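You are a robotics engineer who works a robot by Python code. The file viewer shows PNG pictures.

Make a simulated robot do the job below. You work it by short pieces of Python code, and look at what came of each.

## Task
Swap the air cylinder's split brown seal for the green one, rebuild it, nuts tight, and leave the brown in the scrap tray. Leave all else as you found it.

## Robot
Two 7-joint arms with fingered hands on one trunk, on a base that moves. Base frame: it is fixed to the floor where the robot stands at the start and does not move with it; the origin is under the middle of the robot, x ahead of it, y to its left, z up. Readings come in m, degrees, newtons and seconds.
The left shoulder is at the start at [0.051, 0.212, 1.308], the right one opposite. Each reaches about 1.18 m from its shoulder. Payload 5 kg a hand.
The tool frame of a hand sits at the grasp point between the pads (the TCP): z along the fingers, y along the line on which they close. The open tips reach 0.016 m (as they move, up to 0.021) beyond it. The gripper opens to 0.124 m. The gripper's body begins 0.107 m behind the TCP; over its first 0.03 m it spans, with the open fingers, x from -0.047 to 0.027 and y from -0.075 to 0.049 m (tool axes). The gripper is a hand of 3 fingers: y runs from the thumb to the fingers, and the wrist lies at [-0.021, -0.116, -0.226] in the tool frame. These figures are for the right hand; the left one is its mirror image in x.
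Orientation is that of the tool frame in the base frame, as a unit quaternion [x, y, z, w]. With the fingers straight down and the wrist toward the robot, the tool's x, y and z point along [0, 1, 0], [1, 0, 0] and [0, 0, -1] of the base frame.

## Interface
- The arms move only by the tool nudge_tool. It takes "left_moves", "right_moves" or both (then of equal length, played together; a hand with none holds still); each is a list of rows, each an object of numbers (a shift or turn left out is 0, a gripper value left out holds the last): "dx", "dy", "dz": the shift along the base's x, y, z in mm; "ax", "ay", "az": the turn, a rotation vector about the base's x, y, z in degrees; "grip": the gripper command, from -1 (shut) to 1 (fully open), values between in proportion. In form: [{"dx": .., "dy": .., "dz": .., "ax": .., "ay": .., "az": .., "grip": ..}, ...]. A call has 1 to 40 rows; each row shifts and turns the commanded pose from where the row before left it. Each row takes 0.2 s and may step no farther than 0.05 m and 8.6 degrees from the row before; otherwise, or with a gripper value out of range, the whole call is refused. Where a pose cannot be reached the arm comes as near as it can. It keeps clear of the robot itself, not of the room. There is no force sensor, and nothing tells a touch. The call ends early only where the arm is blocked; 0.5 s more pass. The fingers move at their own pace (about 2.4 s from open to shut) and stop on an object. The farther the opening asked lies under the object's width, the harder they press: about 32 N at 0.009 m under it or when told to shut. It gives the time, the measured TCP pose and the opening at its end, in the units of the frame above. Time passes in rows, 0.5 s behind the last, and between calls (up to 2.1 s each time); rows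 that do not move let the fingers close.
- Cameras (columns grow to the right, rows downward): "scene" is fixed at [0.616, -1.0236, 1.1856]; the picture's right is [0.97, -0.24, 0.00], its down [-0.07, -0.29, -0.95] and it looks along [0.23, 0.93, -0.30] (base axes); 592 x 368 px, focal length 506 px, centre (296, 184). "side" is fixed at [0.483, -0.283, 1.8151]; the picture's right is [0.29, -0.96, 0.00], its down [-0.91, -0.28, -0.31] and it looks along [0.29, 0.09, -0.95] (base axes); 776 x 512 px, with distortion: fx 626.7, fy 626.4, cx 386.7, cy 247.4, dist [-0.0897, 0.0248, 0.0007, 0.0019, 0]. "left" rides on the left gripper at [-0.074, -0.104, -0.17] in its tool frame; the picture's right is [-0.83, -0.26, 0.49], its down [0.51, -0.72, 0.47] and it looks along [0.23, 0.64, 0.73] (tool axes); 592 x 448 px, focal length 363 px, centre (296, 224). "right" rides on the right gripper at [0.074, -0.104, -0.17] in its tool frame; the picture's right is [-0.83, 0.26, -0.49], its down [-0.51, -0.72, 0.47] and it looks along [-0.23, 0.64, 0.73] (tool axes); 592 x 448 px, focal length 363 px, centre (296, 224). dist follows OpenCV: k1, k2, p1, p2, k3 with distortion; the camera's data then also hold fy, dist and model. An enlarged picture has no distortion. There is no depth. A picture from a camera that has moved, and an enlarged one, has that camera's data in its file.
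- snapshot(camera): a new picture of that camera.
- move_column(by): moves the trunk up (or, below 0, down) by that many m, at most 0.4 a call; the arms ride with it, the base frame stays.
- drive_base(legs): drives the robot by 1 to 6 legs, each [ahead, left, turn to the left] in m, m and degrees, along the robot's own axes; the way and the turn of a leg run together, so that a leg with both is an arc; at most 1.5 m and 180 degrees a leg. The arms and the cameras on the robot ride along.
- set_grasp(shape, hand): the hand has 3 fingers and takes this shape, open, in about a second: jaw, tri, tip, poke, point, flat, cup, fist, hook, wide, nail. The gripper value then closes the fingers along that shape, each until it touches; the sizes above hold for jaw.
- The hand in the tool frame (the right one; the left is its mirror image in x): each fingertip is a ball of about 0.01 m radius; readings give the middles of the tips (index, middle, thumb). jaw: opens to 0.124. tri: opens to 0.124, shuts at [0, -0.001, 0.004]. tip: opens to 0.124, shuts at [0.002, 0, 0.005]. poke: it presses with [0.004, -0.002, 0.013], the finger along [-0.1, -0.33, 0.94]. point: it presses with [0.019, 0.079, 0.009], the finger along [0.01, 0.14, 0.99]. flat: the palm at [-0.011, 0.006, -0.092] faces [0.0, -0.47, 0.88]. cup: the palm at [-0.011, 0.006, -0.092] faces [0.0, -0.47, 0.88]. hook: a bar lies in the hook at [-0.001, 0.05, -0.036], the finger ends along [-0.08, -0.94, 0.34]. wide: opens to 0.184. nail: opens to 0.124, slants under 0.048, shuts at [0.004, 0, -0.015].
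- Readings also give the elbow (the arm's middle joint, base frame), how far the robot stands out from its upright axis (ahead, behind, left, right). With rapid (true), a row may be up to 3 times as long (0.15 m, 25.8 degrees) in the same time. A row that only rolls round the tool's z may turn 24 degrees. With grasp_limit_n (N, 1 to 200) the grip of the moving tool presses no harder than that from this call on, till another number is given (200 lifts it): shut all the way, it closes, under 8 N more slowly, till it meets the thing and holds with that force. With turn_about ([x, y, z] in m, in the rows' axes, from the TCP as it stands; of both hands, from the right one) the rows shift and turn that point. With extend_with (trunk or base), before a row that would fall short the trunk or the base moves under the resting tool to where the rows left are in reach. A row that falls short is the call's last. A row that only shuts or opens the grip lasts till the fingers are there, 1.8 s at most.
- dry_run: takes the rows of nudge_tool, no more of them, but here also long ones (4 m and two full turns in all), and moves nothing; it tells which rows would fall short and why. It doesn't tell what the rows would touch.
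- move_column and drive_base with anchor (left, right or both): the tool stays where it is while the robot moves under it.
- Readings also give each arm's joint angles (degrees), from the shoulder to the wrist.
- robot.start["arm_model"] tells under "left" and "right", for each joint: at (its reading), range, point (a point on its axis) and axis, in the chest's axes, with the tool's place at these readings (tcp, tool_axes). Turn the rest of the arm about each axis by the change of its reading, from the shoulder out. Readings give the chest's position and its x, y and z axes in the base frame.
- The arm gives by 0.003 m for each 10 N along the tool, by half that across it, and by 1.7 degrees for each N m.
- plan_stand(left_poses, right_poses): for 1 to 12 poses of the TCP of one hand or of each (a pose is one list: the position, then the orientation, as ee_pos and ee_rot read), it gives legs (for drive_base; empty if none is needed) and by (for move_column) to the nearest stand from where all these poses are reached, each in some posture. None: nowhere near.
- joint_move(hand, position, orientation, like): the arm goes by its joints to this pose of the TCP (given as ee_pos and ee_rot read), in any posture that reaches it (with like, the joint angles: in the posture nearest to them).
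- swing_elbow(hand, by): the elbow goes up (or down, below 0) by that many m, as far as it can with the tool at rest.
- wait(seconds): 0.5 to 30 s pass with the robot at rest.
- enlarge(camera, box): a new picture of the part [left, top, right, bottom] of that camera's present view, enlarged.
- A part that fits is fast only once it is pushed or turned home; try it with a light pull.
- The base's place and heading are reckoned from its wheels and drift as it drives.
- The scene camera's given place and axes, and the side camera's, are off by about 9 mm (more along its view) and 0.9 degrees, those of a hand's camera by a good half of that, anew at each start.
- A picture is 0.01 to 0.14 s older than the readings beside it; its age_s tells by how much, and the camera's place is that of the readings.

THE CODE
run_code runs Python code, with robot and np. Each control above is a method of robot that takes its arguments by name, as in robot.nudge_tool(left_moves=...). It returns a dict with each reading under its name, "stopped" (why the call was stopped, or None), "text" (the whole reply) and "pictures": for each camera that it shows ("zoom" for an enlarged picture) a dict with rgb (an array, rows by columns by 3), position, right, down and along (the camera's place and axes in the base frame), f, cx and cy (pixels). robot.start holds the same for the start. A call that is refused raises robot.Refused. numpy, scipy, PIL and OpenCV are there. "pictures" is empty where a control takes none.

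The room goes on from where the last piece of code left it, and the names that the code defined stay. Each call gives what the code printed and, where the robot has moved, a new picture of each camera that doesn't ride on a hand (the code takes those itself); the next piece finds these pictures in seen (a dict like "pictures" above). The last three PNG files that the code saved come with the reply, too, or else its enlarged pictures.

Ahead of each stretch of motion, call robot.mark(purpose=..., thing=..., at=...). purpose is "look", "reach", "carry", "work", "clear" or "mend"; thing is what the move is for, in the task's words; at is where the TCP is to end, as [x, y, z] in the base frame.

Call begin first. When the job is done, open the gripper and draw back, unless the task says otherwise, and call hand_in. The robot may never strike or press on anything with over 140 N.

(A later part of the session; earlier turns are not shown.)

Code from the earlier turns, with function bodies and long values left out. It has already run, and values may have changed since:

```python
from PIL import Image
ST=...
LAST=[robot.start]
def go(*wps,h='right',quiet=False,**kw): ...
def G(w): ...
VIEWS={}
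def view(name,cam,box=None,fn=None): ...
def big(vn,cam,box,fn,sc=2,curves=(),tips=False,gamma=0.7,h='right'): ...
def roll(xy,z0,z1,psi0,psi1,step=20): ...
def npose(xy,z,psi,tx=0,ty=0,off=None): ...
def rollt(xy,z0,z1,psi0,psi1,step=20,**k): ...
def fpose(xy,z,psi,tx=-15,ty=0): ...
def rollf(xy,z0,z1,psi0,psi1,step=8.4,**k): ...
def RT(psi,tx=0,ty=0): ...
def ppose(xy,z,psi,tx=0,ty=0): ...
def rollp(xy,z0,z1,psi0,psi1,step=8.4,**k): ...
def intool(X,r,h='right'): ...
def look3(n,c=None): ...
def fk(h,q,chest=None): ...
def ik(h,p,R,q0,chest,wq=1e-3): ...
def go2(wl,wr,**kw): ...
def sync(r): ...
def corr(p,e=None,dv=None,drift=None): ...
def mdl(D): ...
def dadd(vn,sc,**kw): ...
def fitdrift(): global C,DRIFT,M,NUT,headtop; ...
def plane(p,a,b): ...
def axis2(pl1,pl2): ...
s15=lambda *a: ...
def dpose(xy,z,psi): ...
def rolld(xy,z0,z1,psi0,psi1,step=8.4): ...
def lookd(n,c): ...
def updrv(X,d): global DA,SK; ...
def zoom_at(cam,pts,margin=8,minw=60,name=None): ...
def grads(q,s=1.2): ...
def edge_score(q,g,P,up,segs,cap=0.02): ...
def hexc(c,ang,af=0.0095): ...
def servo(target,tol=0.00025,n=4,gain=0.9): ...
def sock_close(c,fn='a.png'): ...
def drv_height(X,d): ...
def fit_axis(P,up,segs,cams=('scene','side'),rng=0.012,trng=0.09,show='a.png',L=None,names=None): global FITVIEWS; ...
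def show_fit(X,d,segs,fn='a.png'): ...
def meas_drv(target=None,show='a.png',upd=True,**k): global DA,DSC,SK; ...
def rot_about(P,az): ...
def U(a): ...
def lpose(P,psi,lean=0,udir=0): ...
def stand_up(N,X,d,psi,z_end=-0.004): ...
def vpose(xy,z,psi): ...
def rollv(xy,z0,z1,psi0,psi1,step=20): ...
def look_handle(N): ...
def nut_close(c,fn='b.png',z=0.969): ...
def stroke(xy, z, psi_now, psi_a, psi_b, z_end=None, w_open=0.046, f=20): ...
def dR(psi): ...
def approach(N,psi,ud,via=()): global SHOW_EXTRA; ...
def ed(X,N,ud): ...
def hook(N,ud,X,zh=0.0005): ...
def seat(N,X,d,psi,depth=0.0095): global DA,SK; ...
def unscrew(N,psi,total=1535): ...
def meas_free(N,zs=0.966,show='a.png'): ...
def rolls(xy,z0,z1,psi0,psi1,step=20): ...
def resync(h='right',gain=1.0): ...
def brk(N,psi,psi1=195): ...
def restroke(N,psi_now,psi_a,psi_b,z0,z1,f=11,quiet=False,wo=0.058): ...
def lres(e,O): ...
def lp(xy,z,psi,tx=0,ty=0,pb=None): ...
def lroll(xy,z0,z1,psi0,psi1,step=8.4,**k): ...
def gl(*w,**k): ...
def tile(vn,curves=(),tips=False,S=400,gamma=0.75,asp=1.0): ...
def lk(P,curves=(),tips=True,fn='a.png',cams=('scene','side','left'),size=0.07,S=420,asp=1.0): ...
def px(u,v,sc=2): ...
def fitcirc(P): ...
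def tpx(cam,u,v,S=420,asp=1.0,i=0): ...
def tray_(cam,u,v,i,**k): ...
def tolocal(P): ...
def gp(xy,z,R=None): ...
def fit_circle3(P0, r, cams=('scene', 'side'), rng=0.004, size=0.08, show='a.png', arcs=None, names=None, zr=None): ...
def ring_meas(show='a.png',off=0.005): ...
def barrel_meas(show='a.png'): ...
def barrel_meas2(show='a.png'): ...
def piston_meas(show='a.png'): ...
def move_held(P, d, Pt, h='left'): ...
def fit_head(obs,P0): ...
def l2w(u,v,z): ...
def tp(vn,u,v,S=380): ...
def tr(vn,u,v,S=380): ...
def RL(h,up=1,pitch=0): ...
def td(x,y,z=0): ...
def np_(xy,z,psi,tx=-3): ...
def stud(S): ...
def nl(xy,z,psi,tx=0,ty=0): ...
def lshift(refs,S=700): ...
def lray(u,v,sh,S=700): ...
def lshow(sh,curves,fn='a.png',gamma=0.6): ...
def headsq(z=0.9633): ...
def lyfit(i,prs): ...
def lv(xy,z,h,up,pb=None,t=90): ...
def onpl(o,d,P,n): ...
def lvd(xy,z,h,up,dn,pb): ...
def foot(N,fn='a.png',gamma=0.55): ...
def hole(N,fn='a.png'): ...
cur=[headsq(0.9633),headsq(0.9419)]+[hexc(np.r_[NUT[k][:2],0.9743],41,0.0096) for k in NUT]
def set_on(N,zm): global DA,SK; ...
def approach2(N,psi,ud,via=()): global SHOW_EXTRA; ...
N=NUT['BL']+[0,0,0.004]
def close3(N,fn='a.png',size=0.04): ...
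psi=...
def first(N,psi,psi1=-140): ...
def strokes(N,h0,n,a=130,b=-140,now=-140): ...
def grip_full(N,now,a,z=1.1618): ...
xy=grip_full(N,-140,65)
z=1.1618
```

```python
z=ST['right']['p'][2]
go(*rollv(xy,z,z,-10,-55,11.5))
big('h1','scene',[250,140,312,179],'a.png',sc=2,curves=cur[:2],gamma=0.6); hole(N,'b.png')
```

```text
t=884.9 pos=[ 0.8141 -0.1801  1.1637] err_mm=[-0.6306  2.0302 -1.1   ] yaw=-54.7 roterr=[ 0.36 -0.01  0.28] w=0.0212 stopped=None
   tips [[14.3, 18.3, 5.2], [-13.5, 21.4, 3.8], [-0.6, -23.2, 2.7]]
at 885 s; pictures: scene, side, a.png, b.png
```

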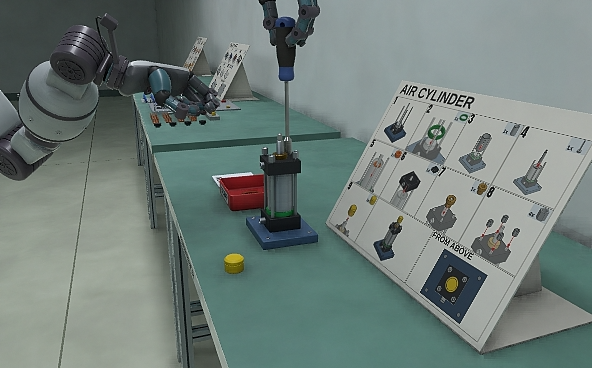

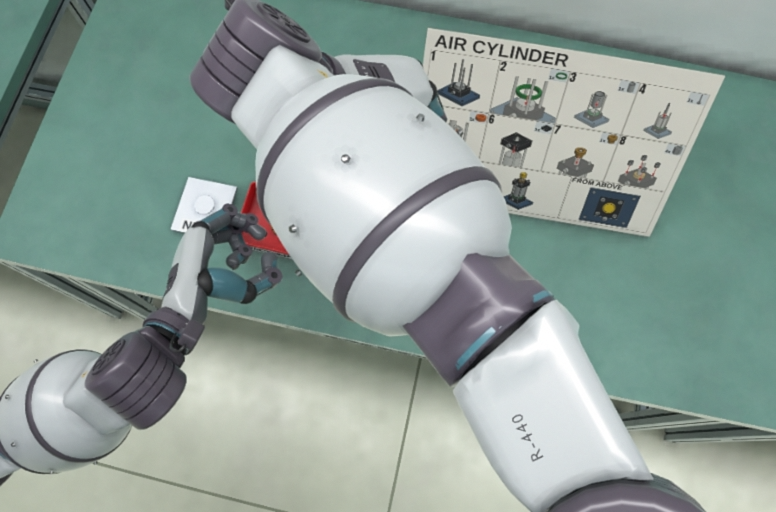

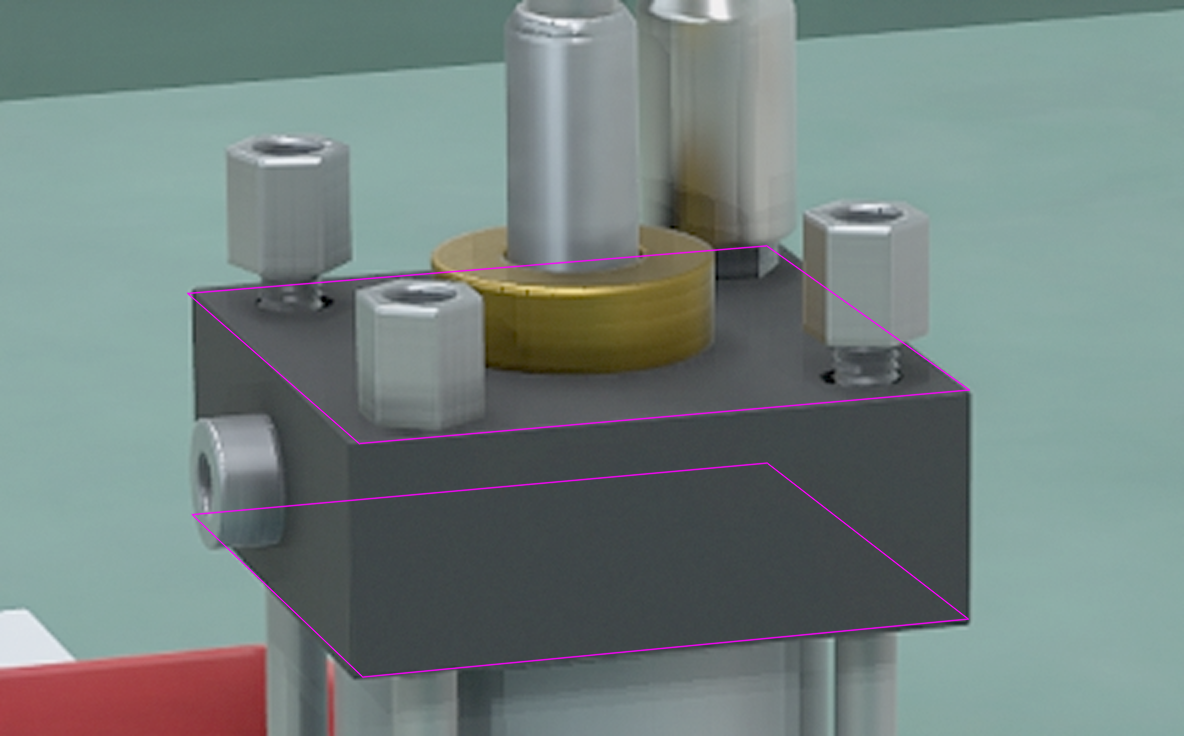

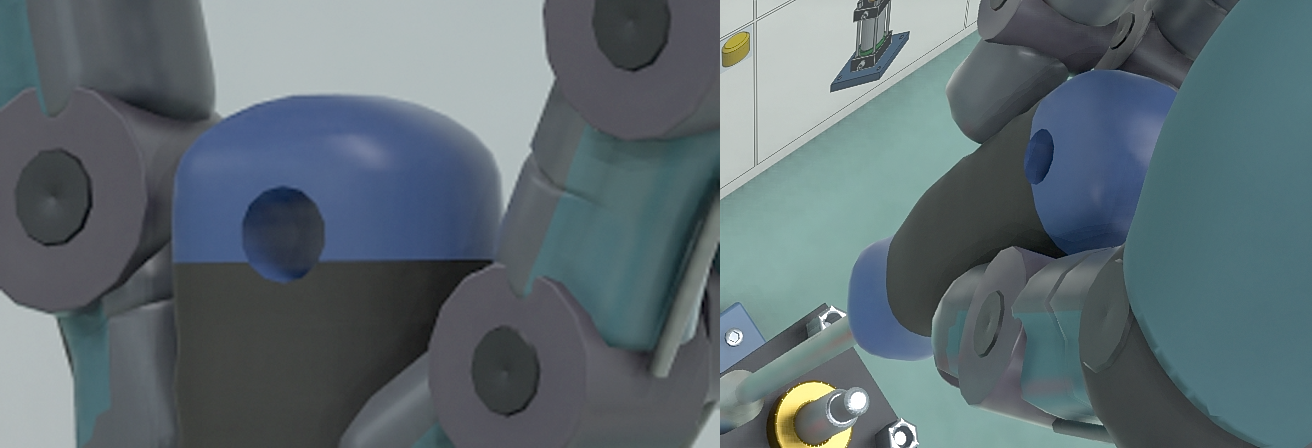

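```python
go(*rollv(xy,z,z,-55,-95,10))
big('h1','scene',[250,140,312,179],'a.png',sc=2,curves=cur[:2],gamma=0.6); hole(N,'b.png')
```

```text
t=886.2 pos=[ 0.8173 -0.1804  1.1639] err_mm=[ 1.5252  1.6628 -0.9   ] yaw=-95.0 roterr=[ 0.23  0.1  -0.04] w=0.0209 stopped=None
   tips [[14.3, 18.3, 5.2], [-13.1, 20.5, 2.9], [1.0, -24.4, 3.7]]
at 886 s; pictures: scene, side, a.png, b.png
```

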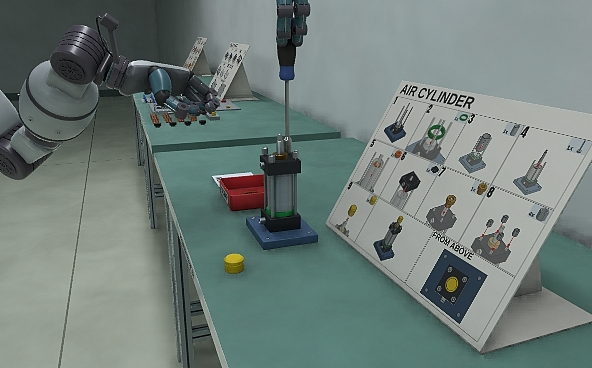

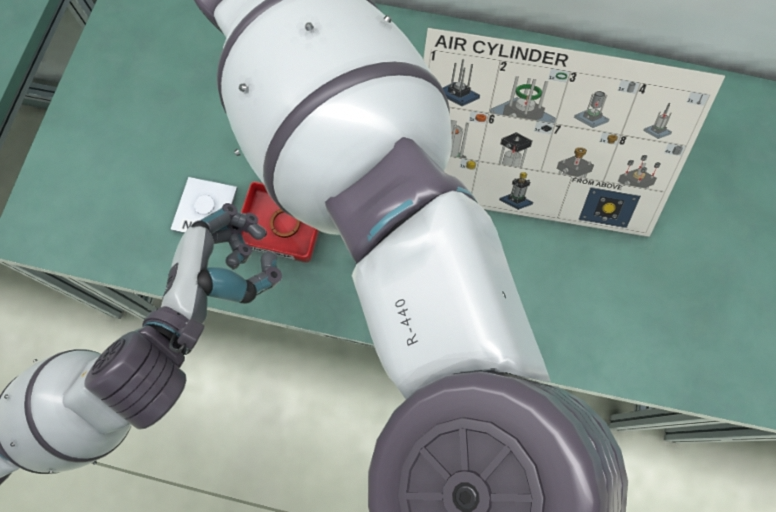

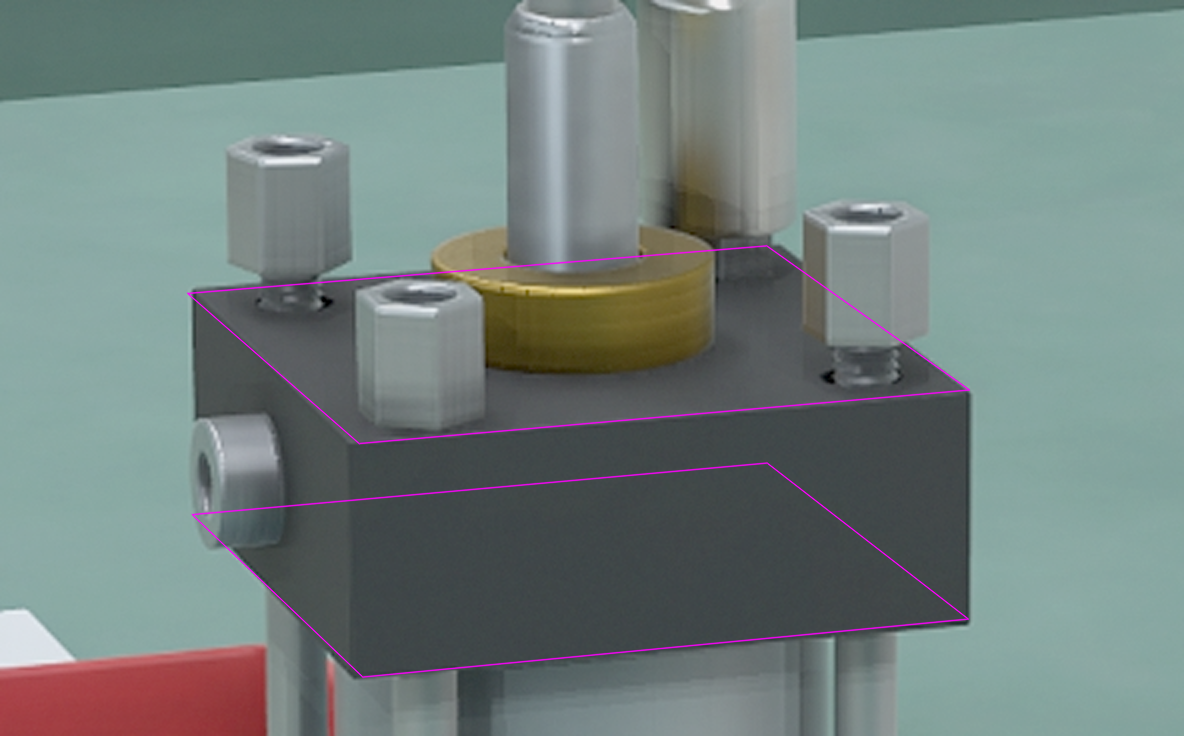

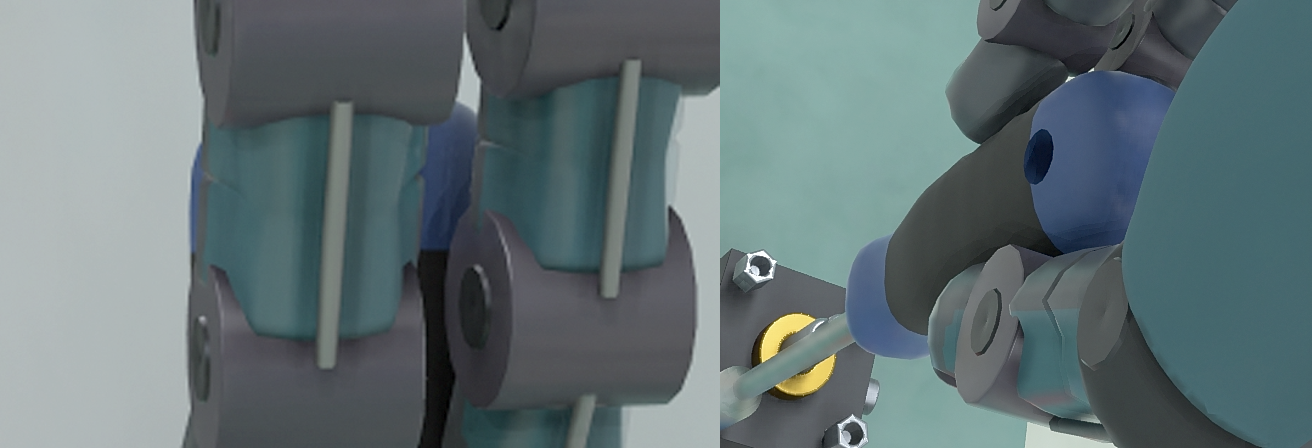

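```python
go(*rollv(xy,z,z,-95,-141,11.6))
big('h1','scene',[250,140,312,179],'a.png',sc=2,curves=cur[:2],gamma=0.6); hole(N,'b.png'); foot(N,'c.png')
```

```text
t=888.2 pos=[ 0.8159 -0.1821  1.1621] err_mm=[-0.7997  0.7201 -2.7   ] yaw=-140.6 roterr=[-0.25 -0.52  0.43] w=0.0208 stopped=None
   tips [[14.3, 18.3, 5.2], [-12.6, 22.0, 4.3], [1.0, -24.4, 3.7]]
at 888 s; pictures: scene, side, a.png, b.png, c.png
```

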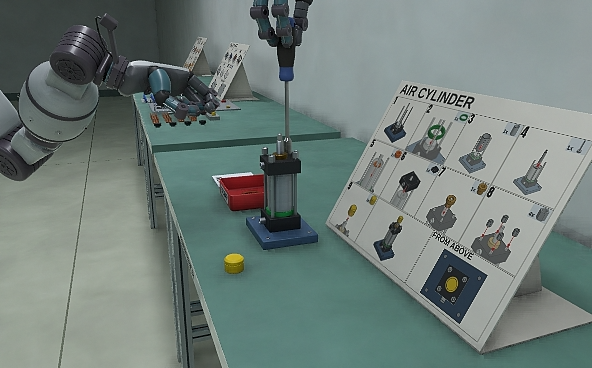

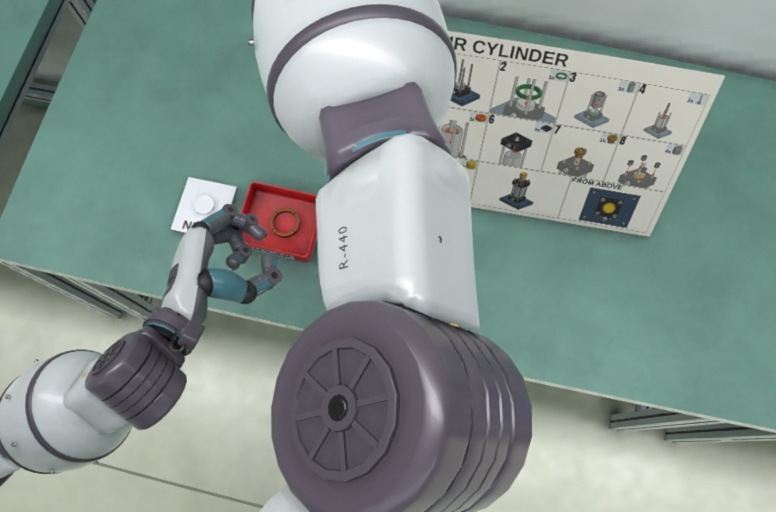

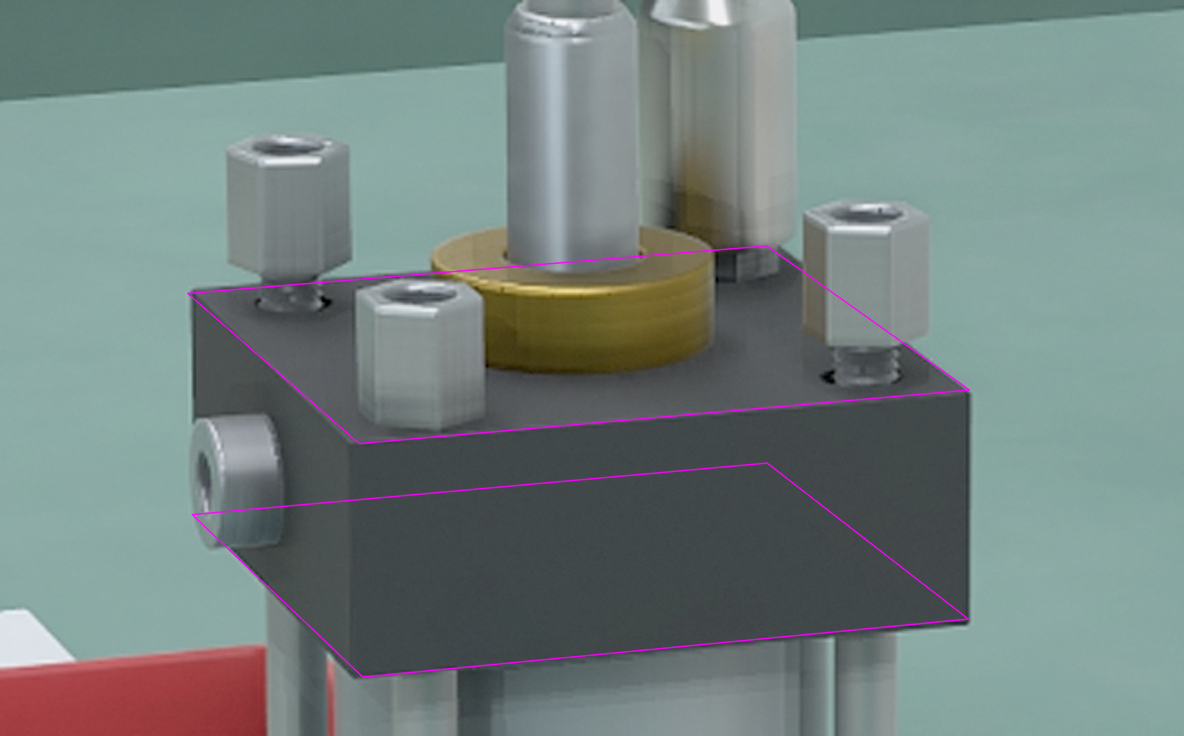

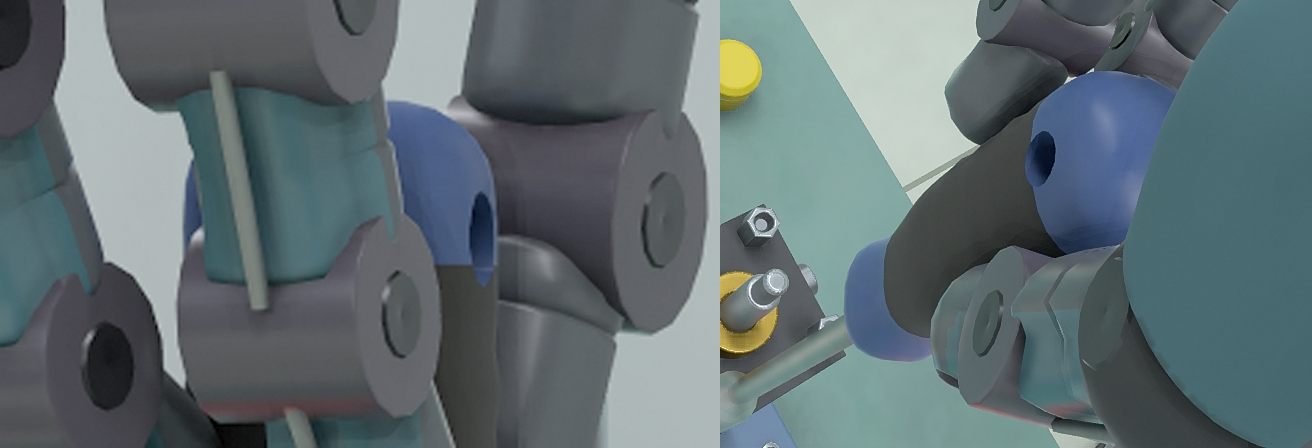

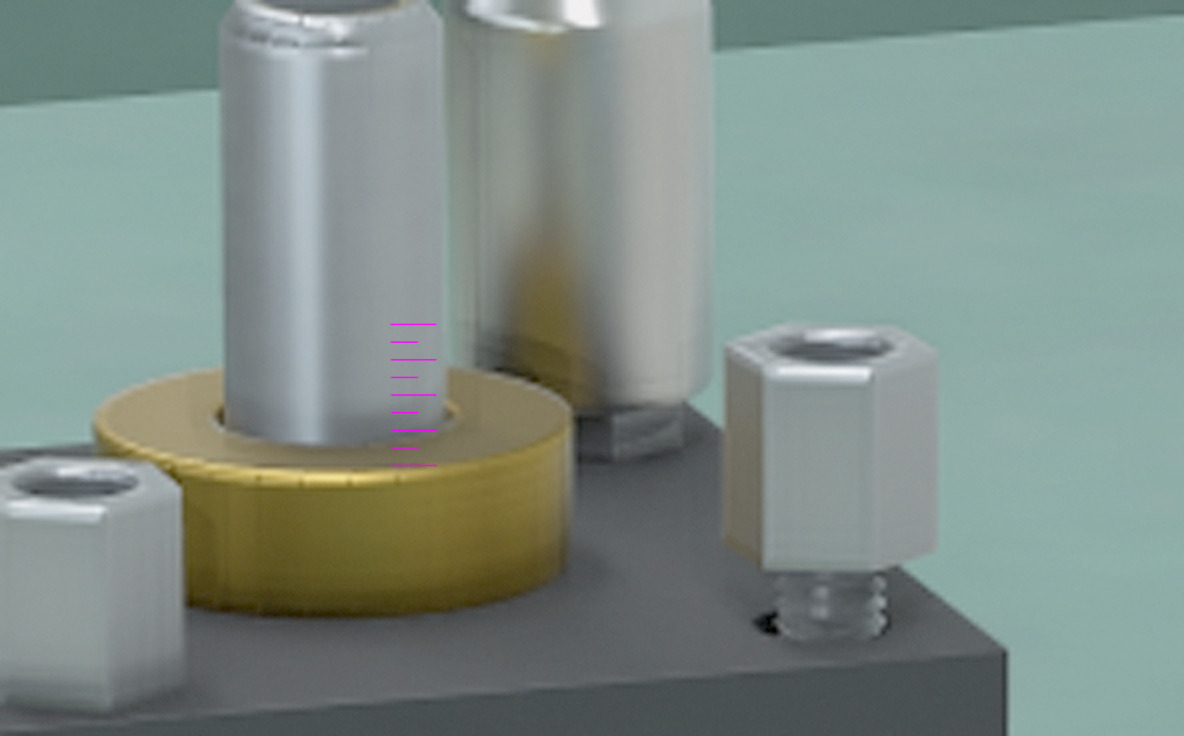

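```python
xy=grip_full(N,-141,68); z=1.1618
hole(N,'c.png')
go(dict(d=[0,0,0.002]),*rollv(xy,z+0.002,z+0.002,68,18,10))
big('h1','scene',[250,140,312,179],'a.png',sc=2,curves=cur[:2],gamma=0.6); hole(N,'b.png')
```

```text
t=894.5 pos=[ 0.8136 -0.1827  1.1619] err_mm=[-0.9051  2.1094  0.1   ] yaw=67.9 roterr=[ 0.11 -0.02 -0.15] w=0.0254 stopped=None
   tips [[11.8, 20.1, 4.7], [-13.0, 23.3, 5.3], [0.7, -22.7, 3.5]]
t=896.4 pos=[ 0.8142 -0.182   1.1636] err_mm=[ 0.3741  1.7092 -0.2   ] yaw=18.2 roterr=[0.04 0.25 0.23] w=0.0209 stopped=None
   tips [[13.3, 16.9, 3.7], [-12.5, 23.2, 5.2], [-3.8, -22.9, 3.2]]
at 896 s; pictures: scene, side, c.png, a.png, b.png
```

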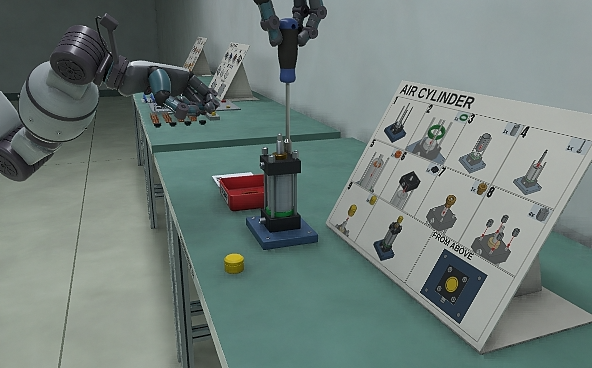

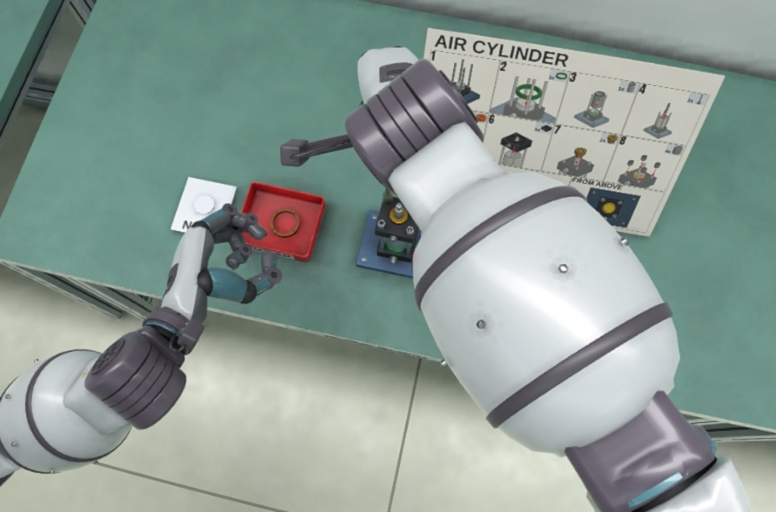

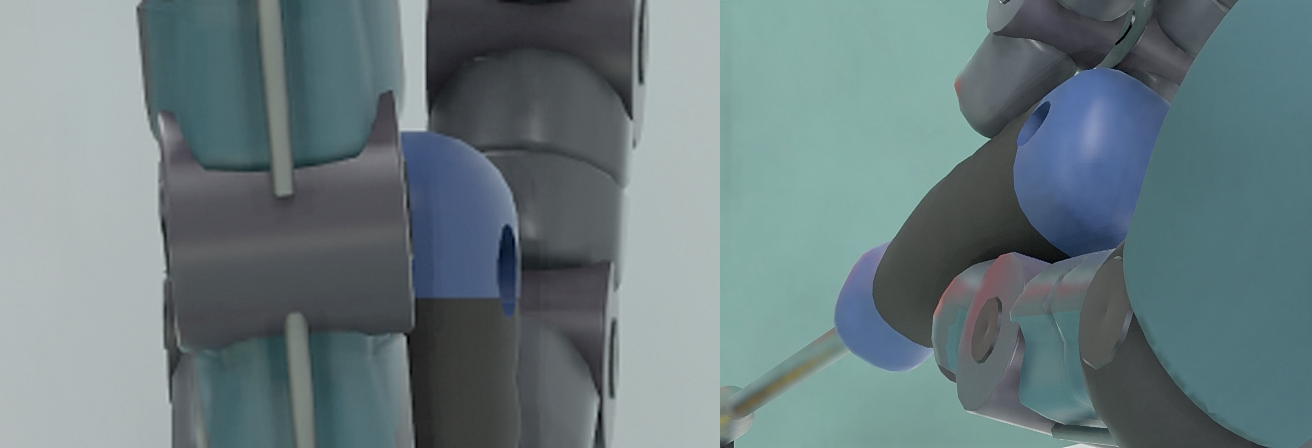

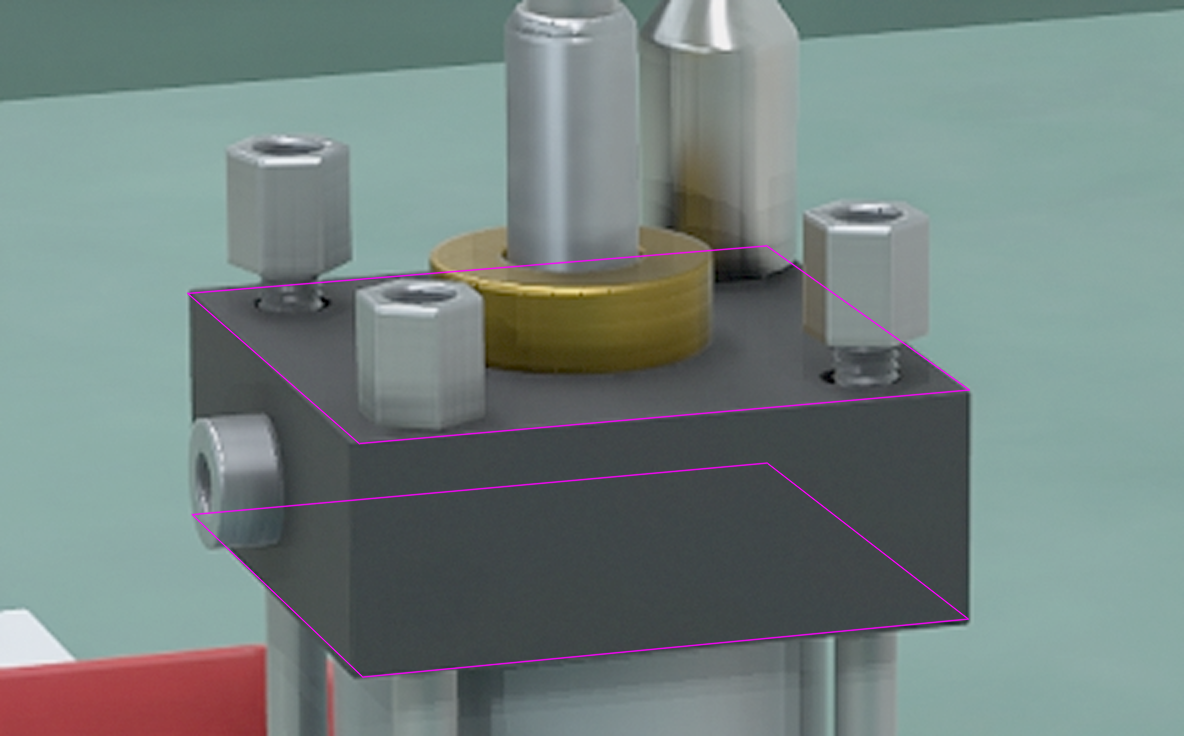

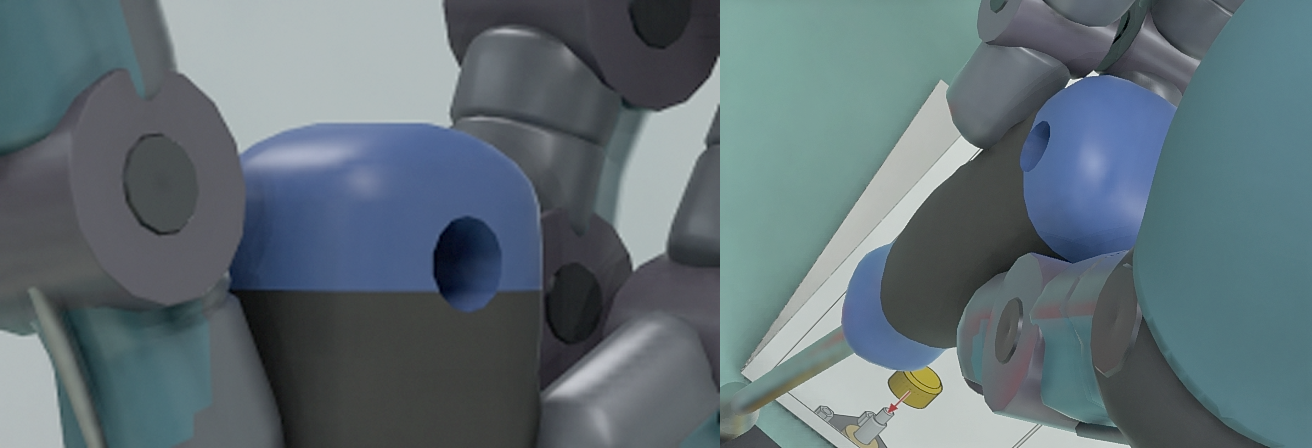

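```python
z=ST['right']['p'][2]
go(*rollv(xy,z,z,18,-9,9))
big('h1','scene',[250,140,312,179],'a.png',sc=2,curves=cur[:2],gamma=0.6); hole(N,'b.png')
```

```text
t=897.5 pos=[ 0.8154 -0.1819  1.1633] err_mm=[ 1.4894  1.1    -0.5   ] yaw=-8.4 roterr=[0.25 0.06 0.56] w=0.0212 stopped=None
   tips [[13.1, 17.7, 3.8], [-12.2, 22.0, 6.0], [-4.1, -22.0, 3.2]]
at 899 s; pictures: scene, side, a.png, b.png
```

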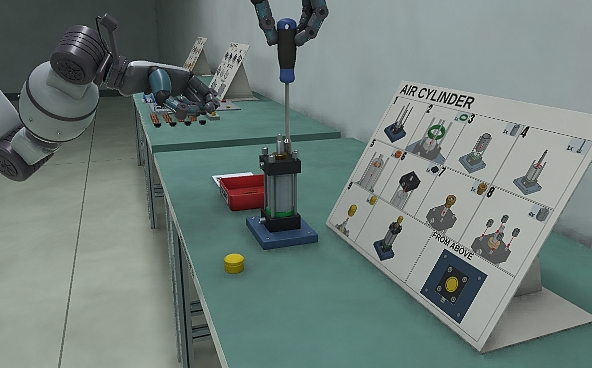

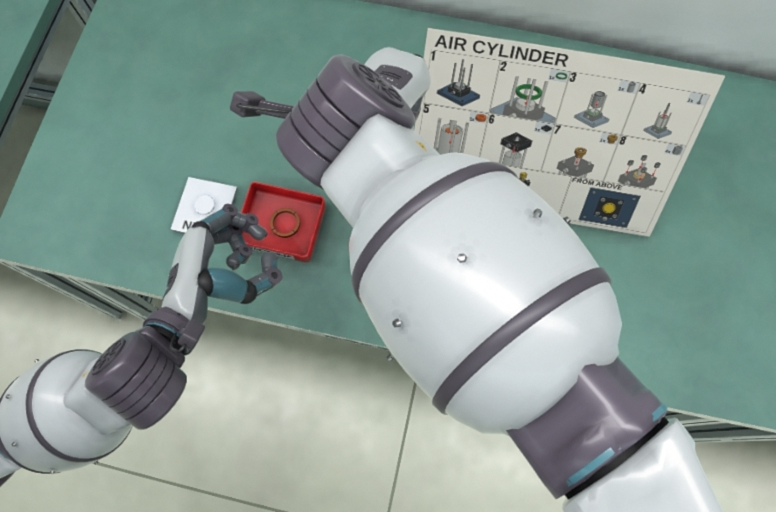

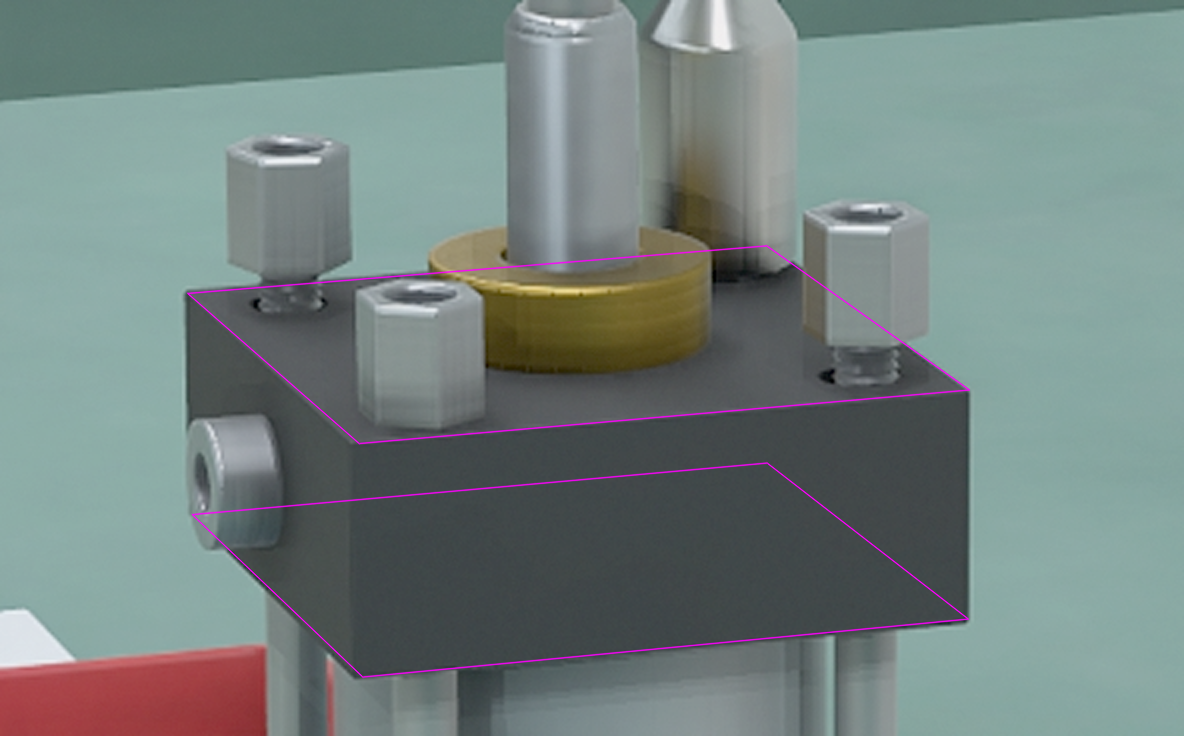

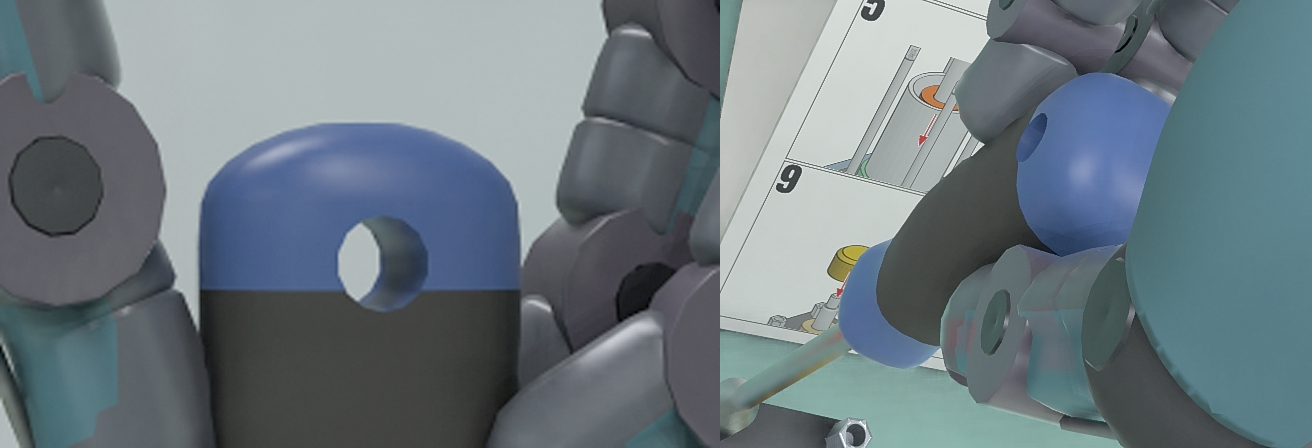

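```python
go(*rollv(xy,z,z,-9,-49,10))
big('h1','scene',[250,140,312,179],'a.png',sc=2,curves=cur[:2],gamma=0.6); hole(N,'b.png')
```

```text
t=900.3 pos=[ 0.8151 -0.1817  1.1629] err_mm=[ 0.5125  0.5021 -0.9   ] yaw=-47.9 roterr=[ 0.3  -0.13  1.09] w=0.0214 stopped=None
   tips [[11.2, 17.9, 4.0], [-12.2, 22.0, 6.0], [-4.1, -22.0, 3.2]]
at 901 s; pictures: scene, side, a.png, b.png
```

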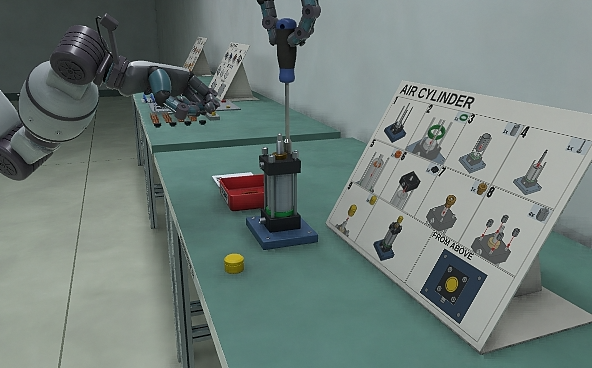

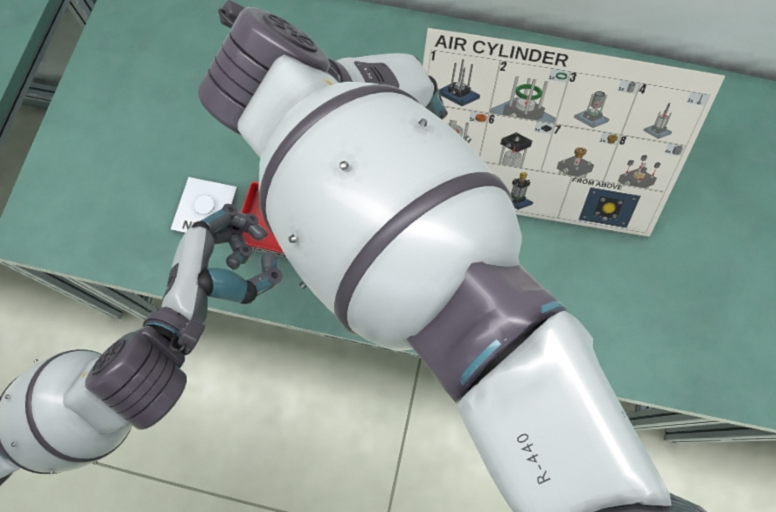

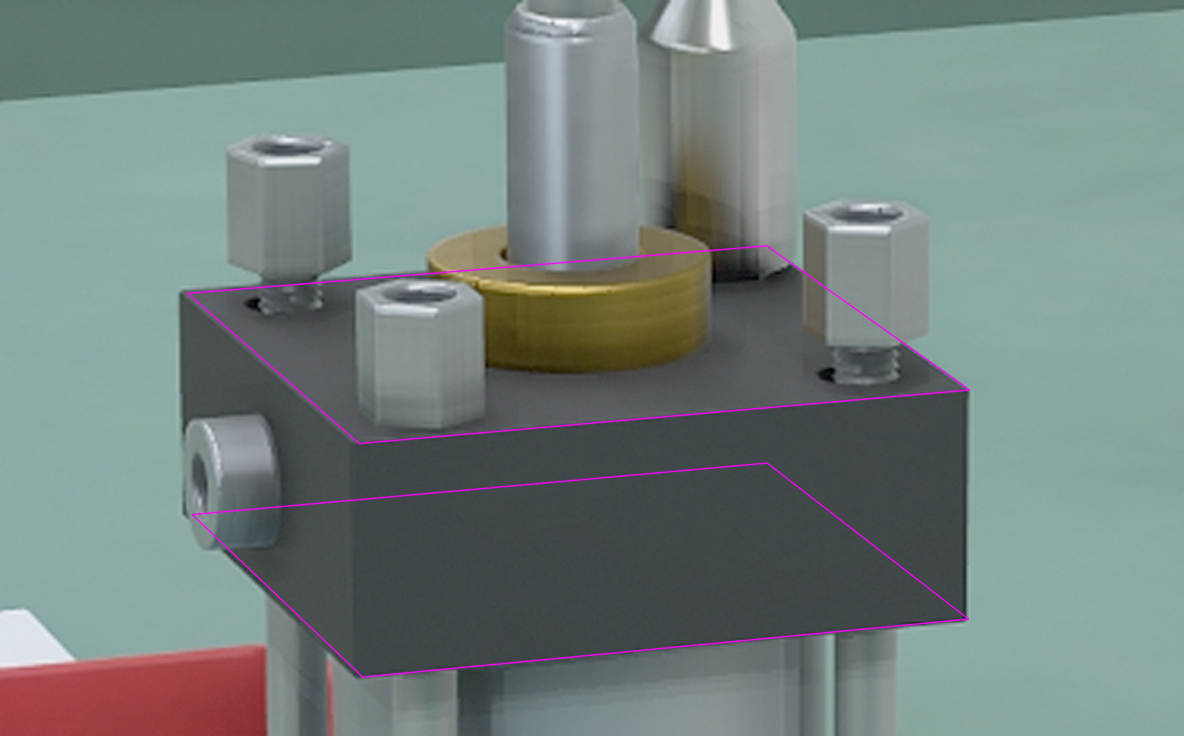

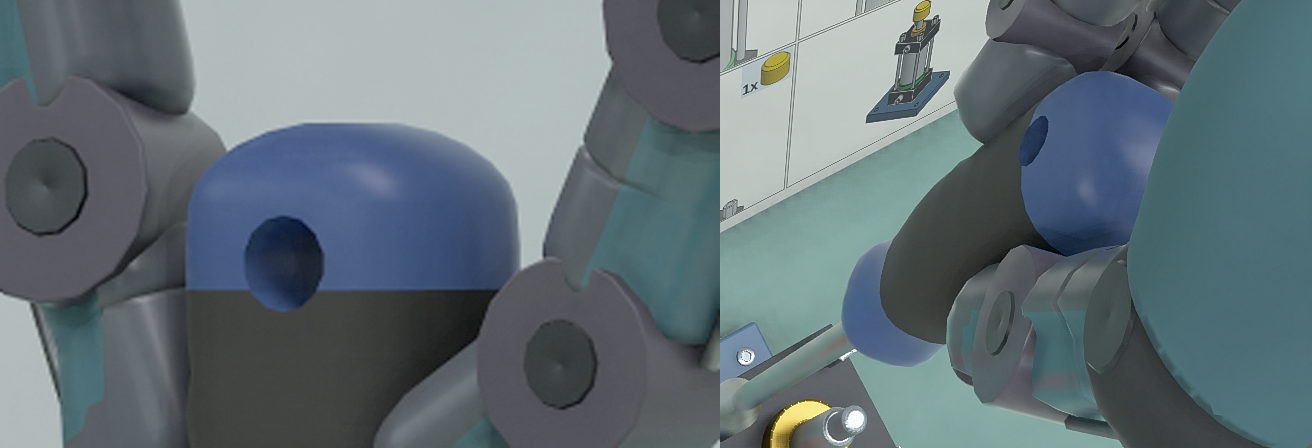

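```python
go(*rollv(xy,z,z,-49,-73,8))
big('h1','scene',[250,140,312,179],'a.png',sc=2,curves=cur[:2],gamma=0.6); hole(N,'b.png')
```

```text
t=902.1 pos=[ 0.8163 -0.1817  1.164 ] err_mm=[1.1065 0.3088 0.2   ] yaw=-71.1 roterr=[ 0.05 -0.34  1.87] w=0.0217 stopped=None
   tips [[11.2, 17.9, 4.0], [-13.7, 23.3, 5.1], [-5.1, -21.2, 2.8]]
at 902 s; pictures: scene, side, a.png, b.png
```

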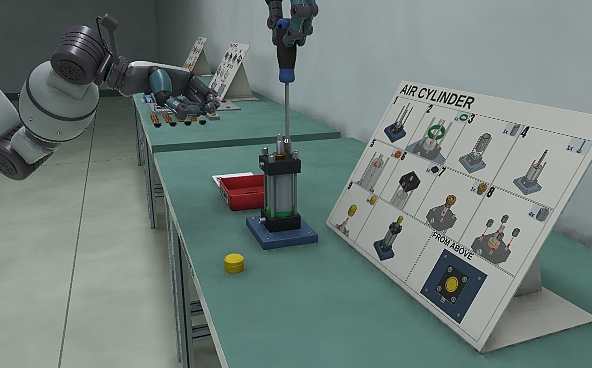

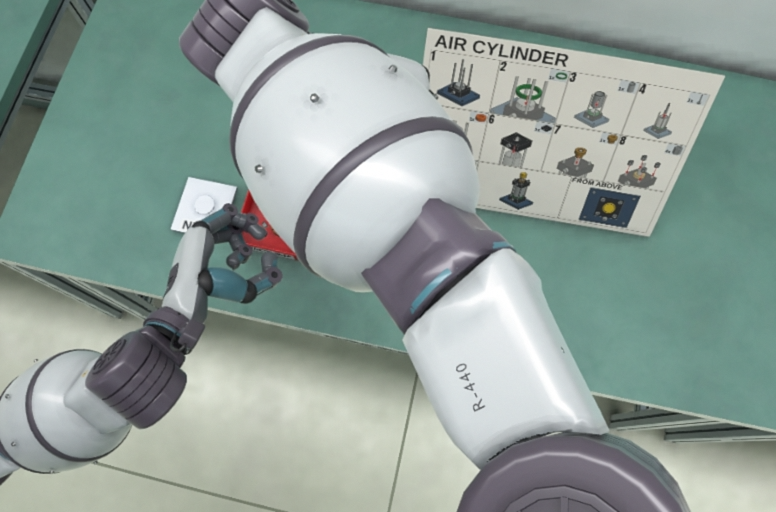

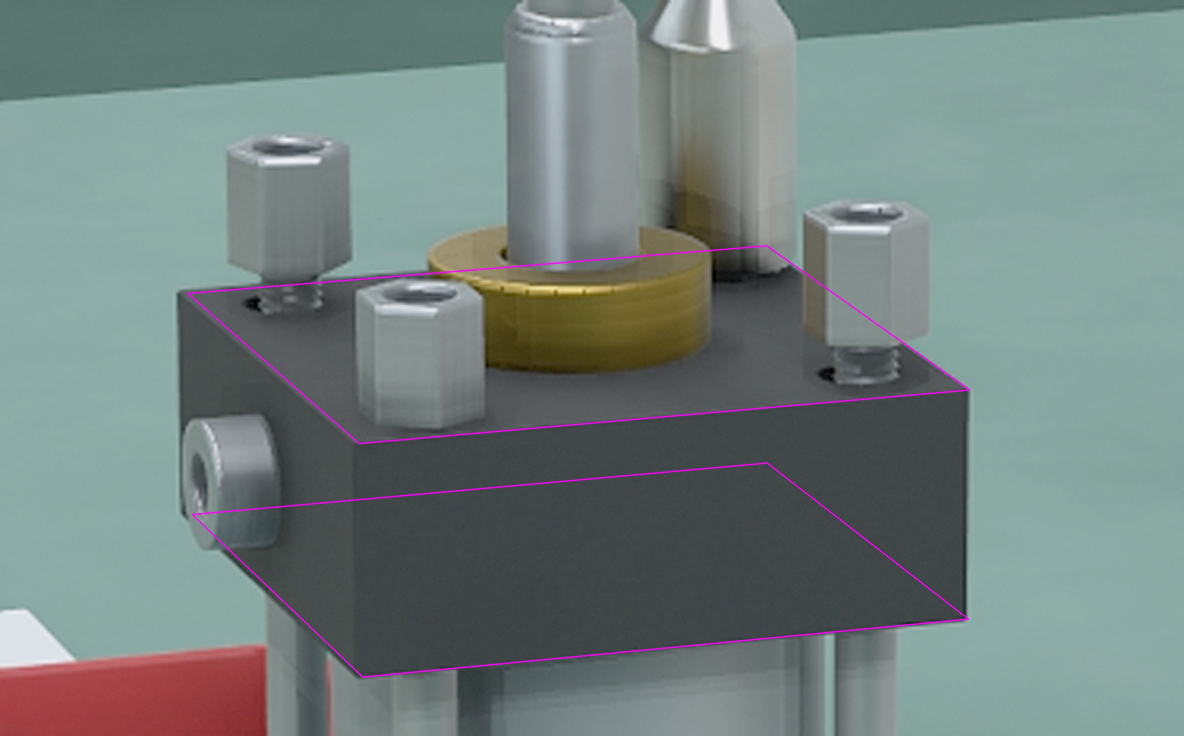

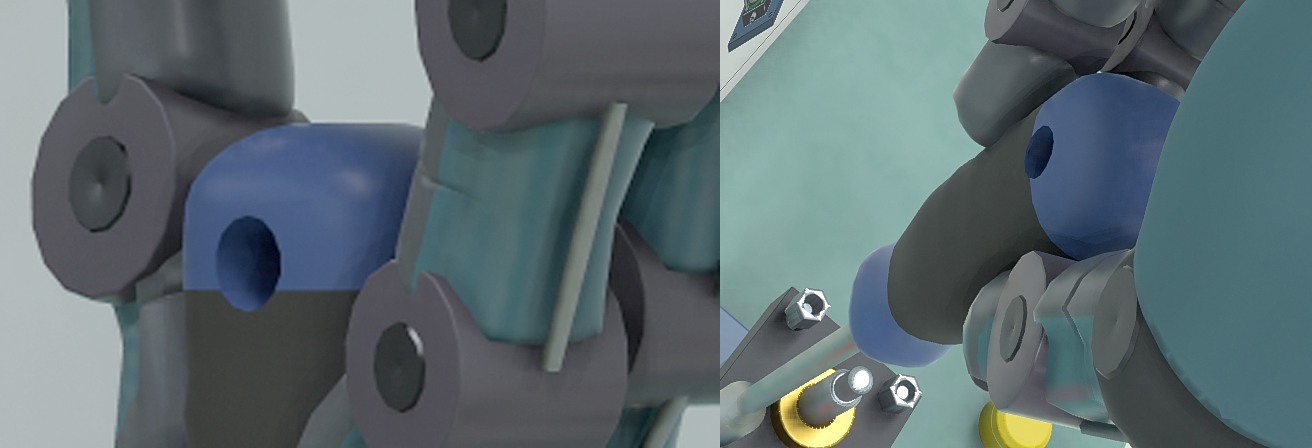

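```python
go(*rollv(xy,z,z,-73,-52,11),quiet=True)
go(dict(d=[0,0,0.014],g=-1,n=2),grasp_limit_n=11)
hole(N,'b.png'); foot(N,'c.png')
```

```text
t=904.8 pos=[ 0.8165 -0.1824  1.1755] err_mm=[ 1.8419 -0.2357 -2.3   ] yaw=-51.9 roterr=[0.43 0.15 0.07] w=0.0236 stopped=None
   tips [[12.5, 21.0, 4.5], [-13.5, 20.8, 5.8], [2.6, -22.4, 4.1]]
at 905 s; pictures: scene, side, b.png, c.png
```

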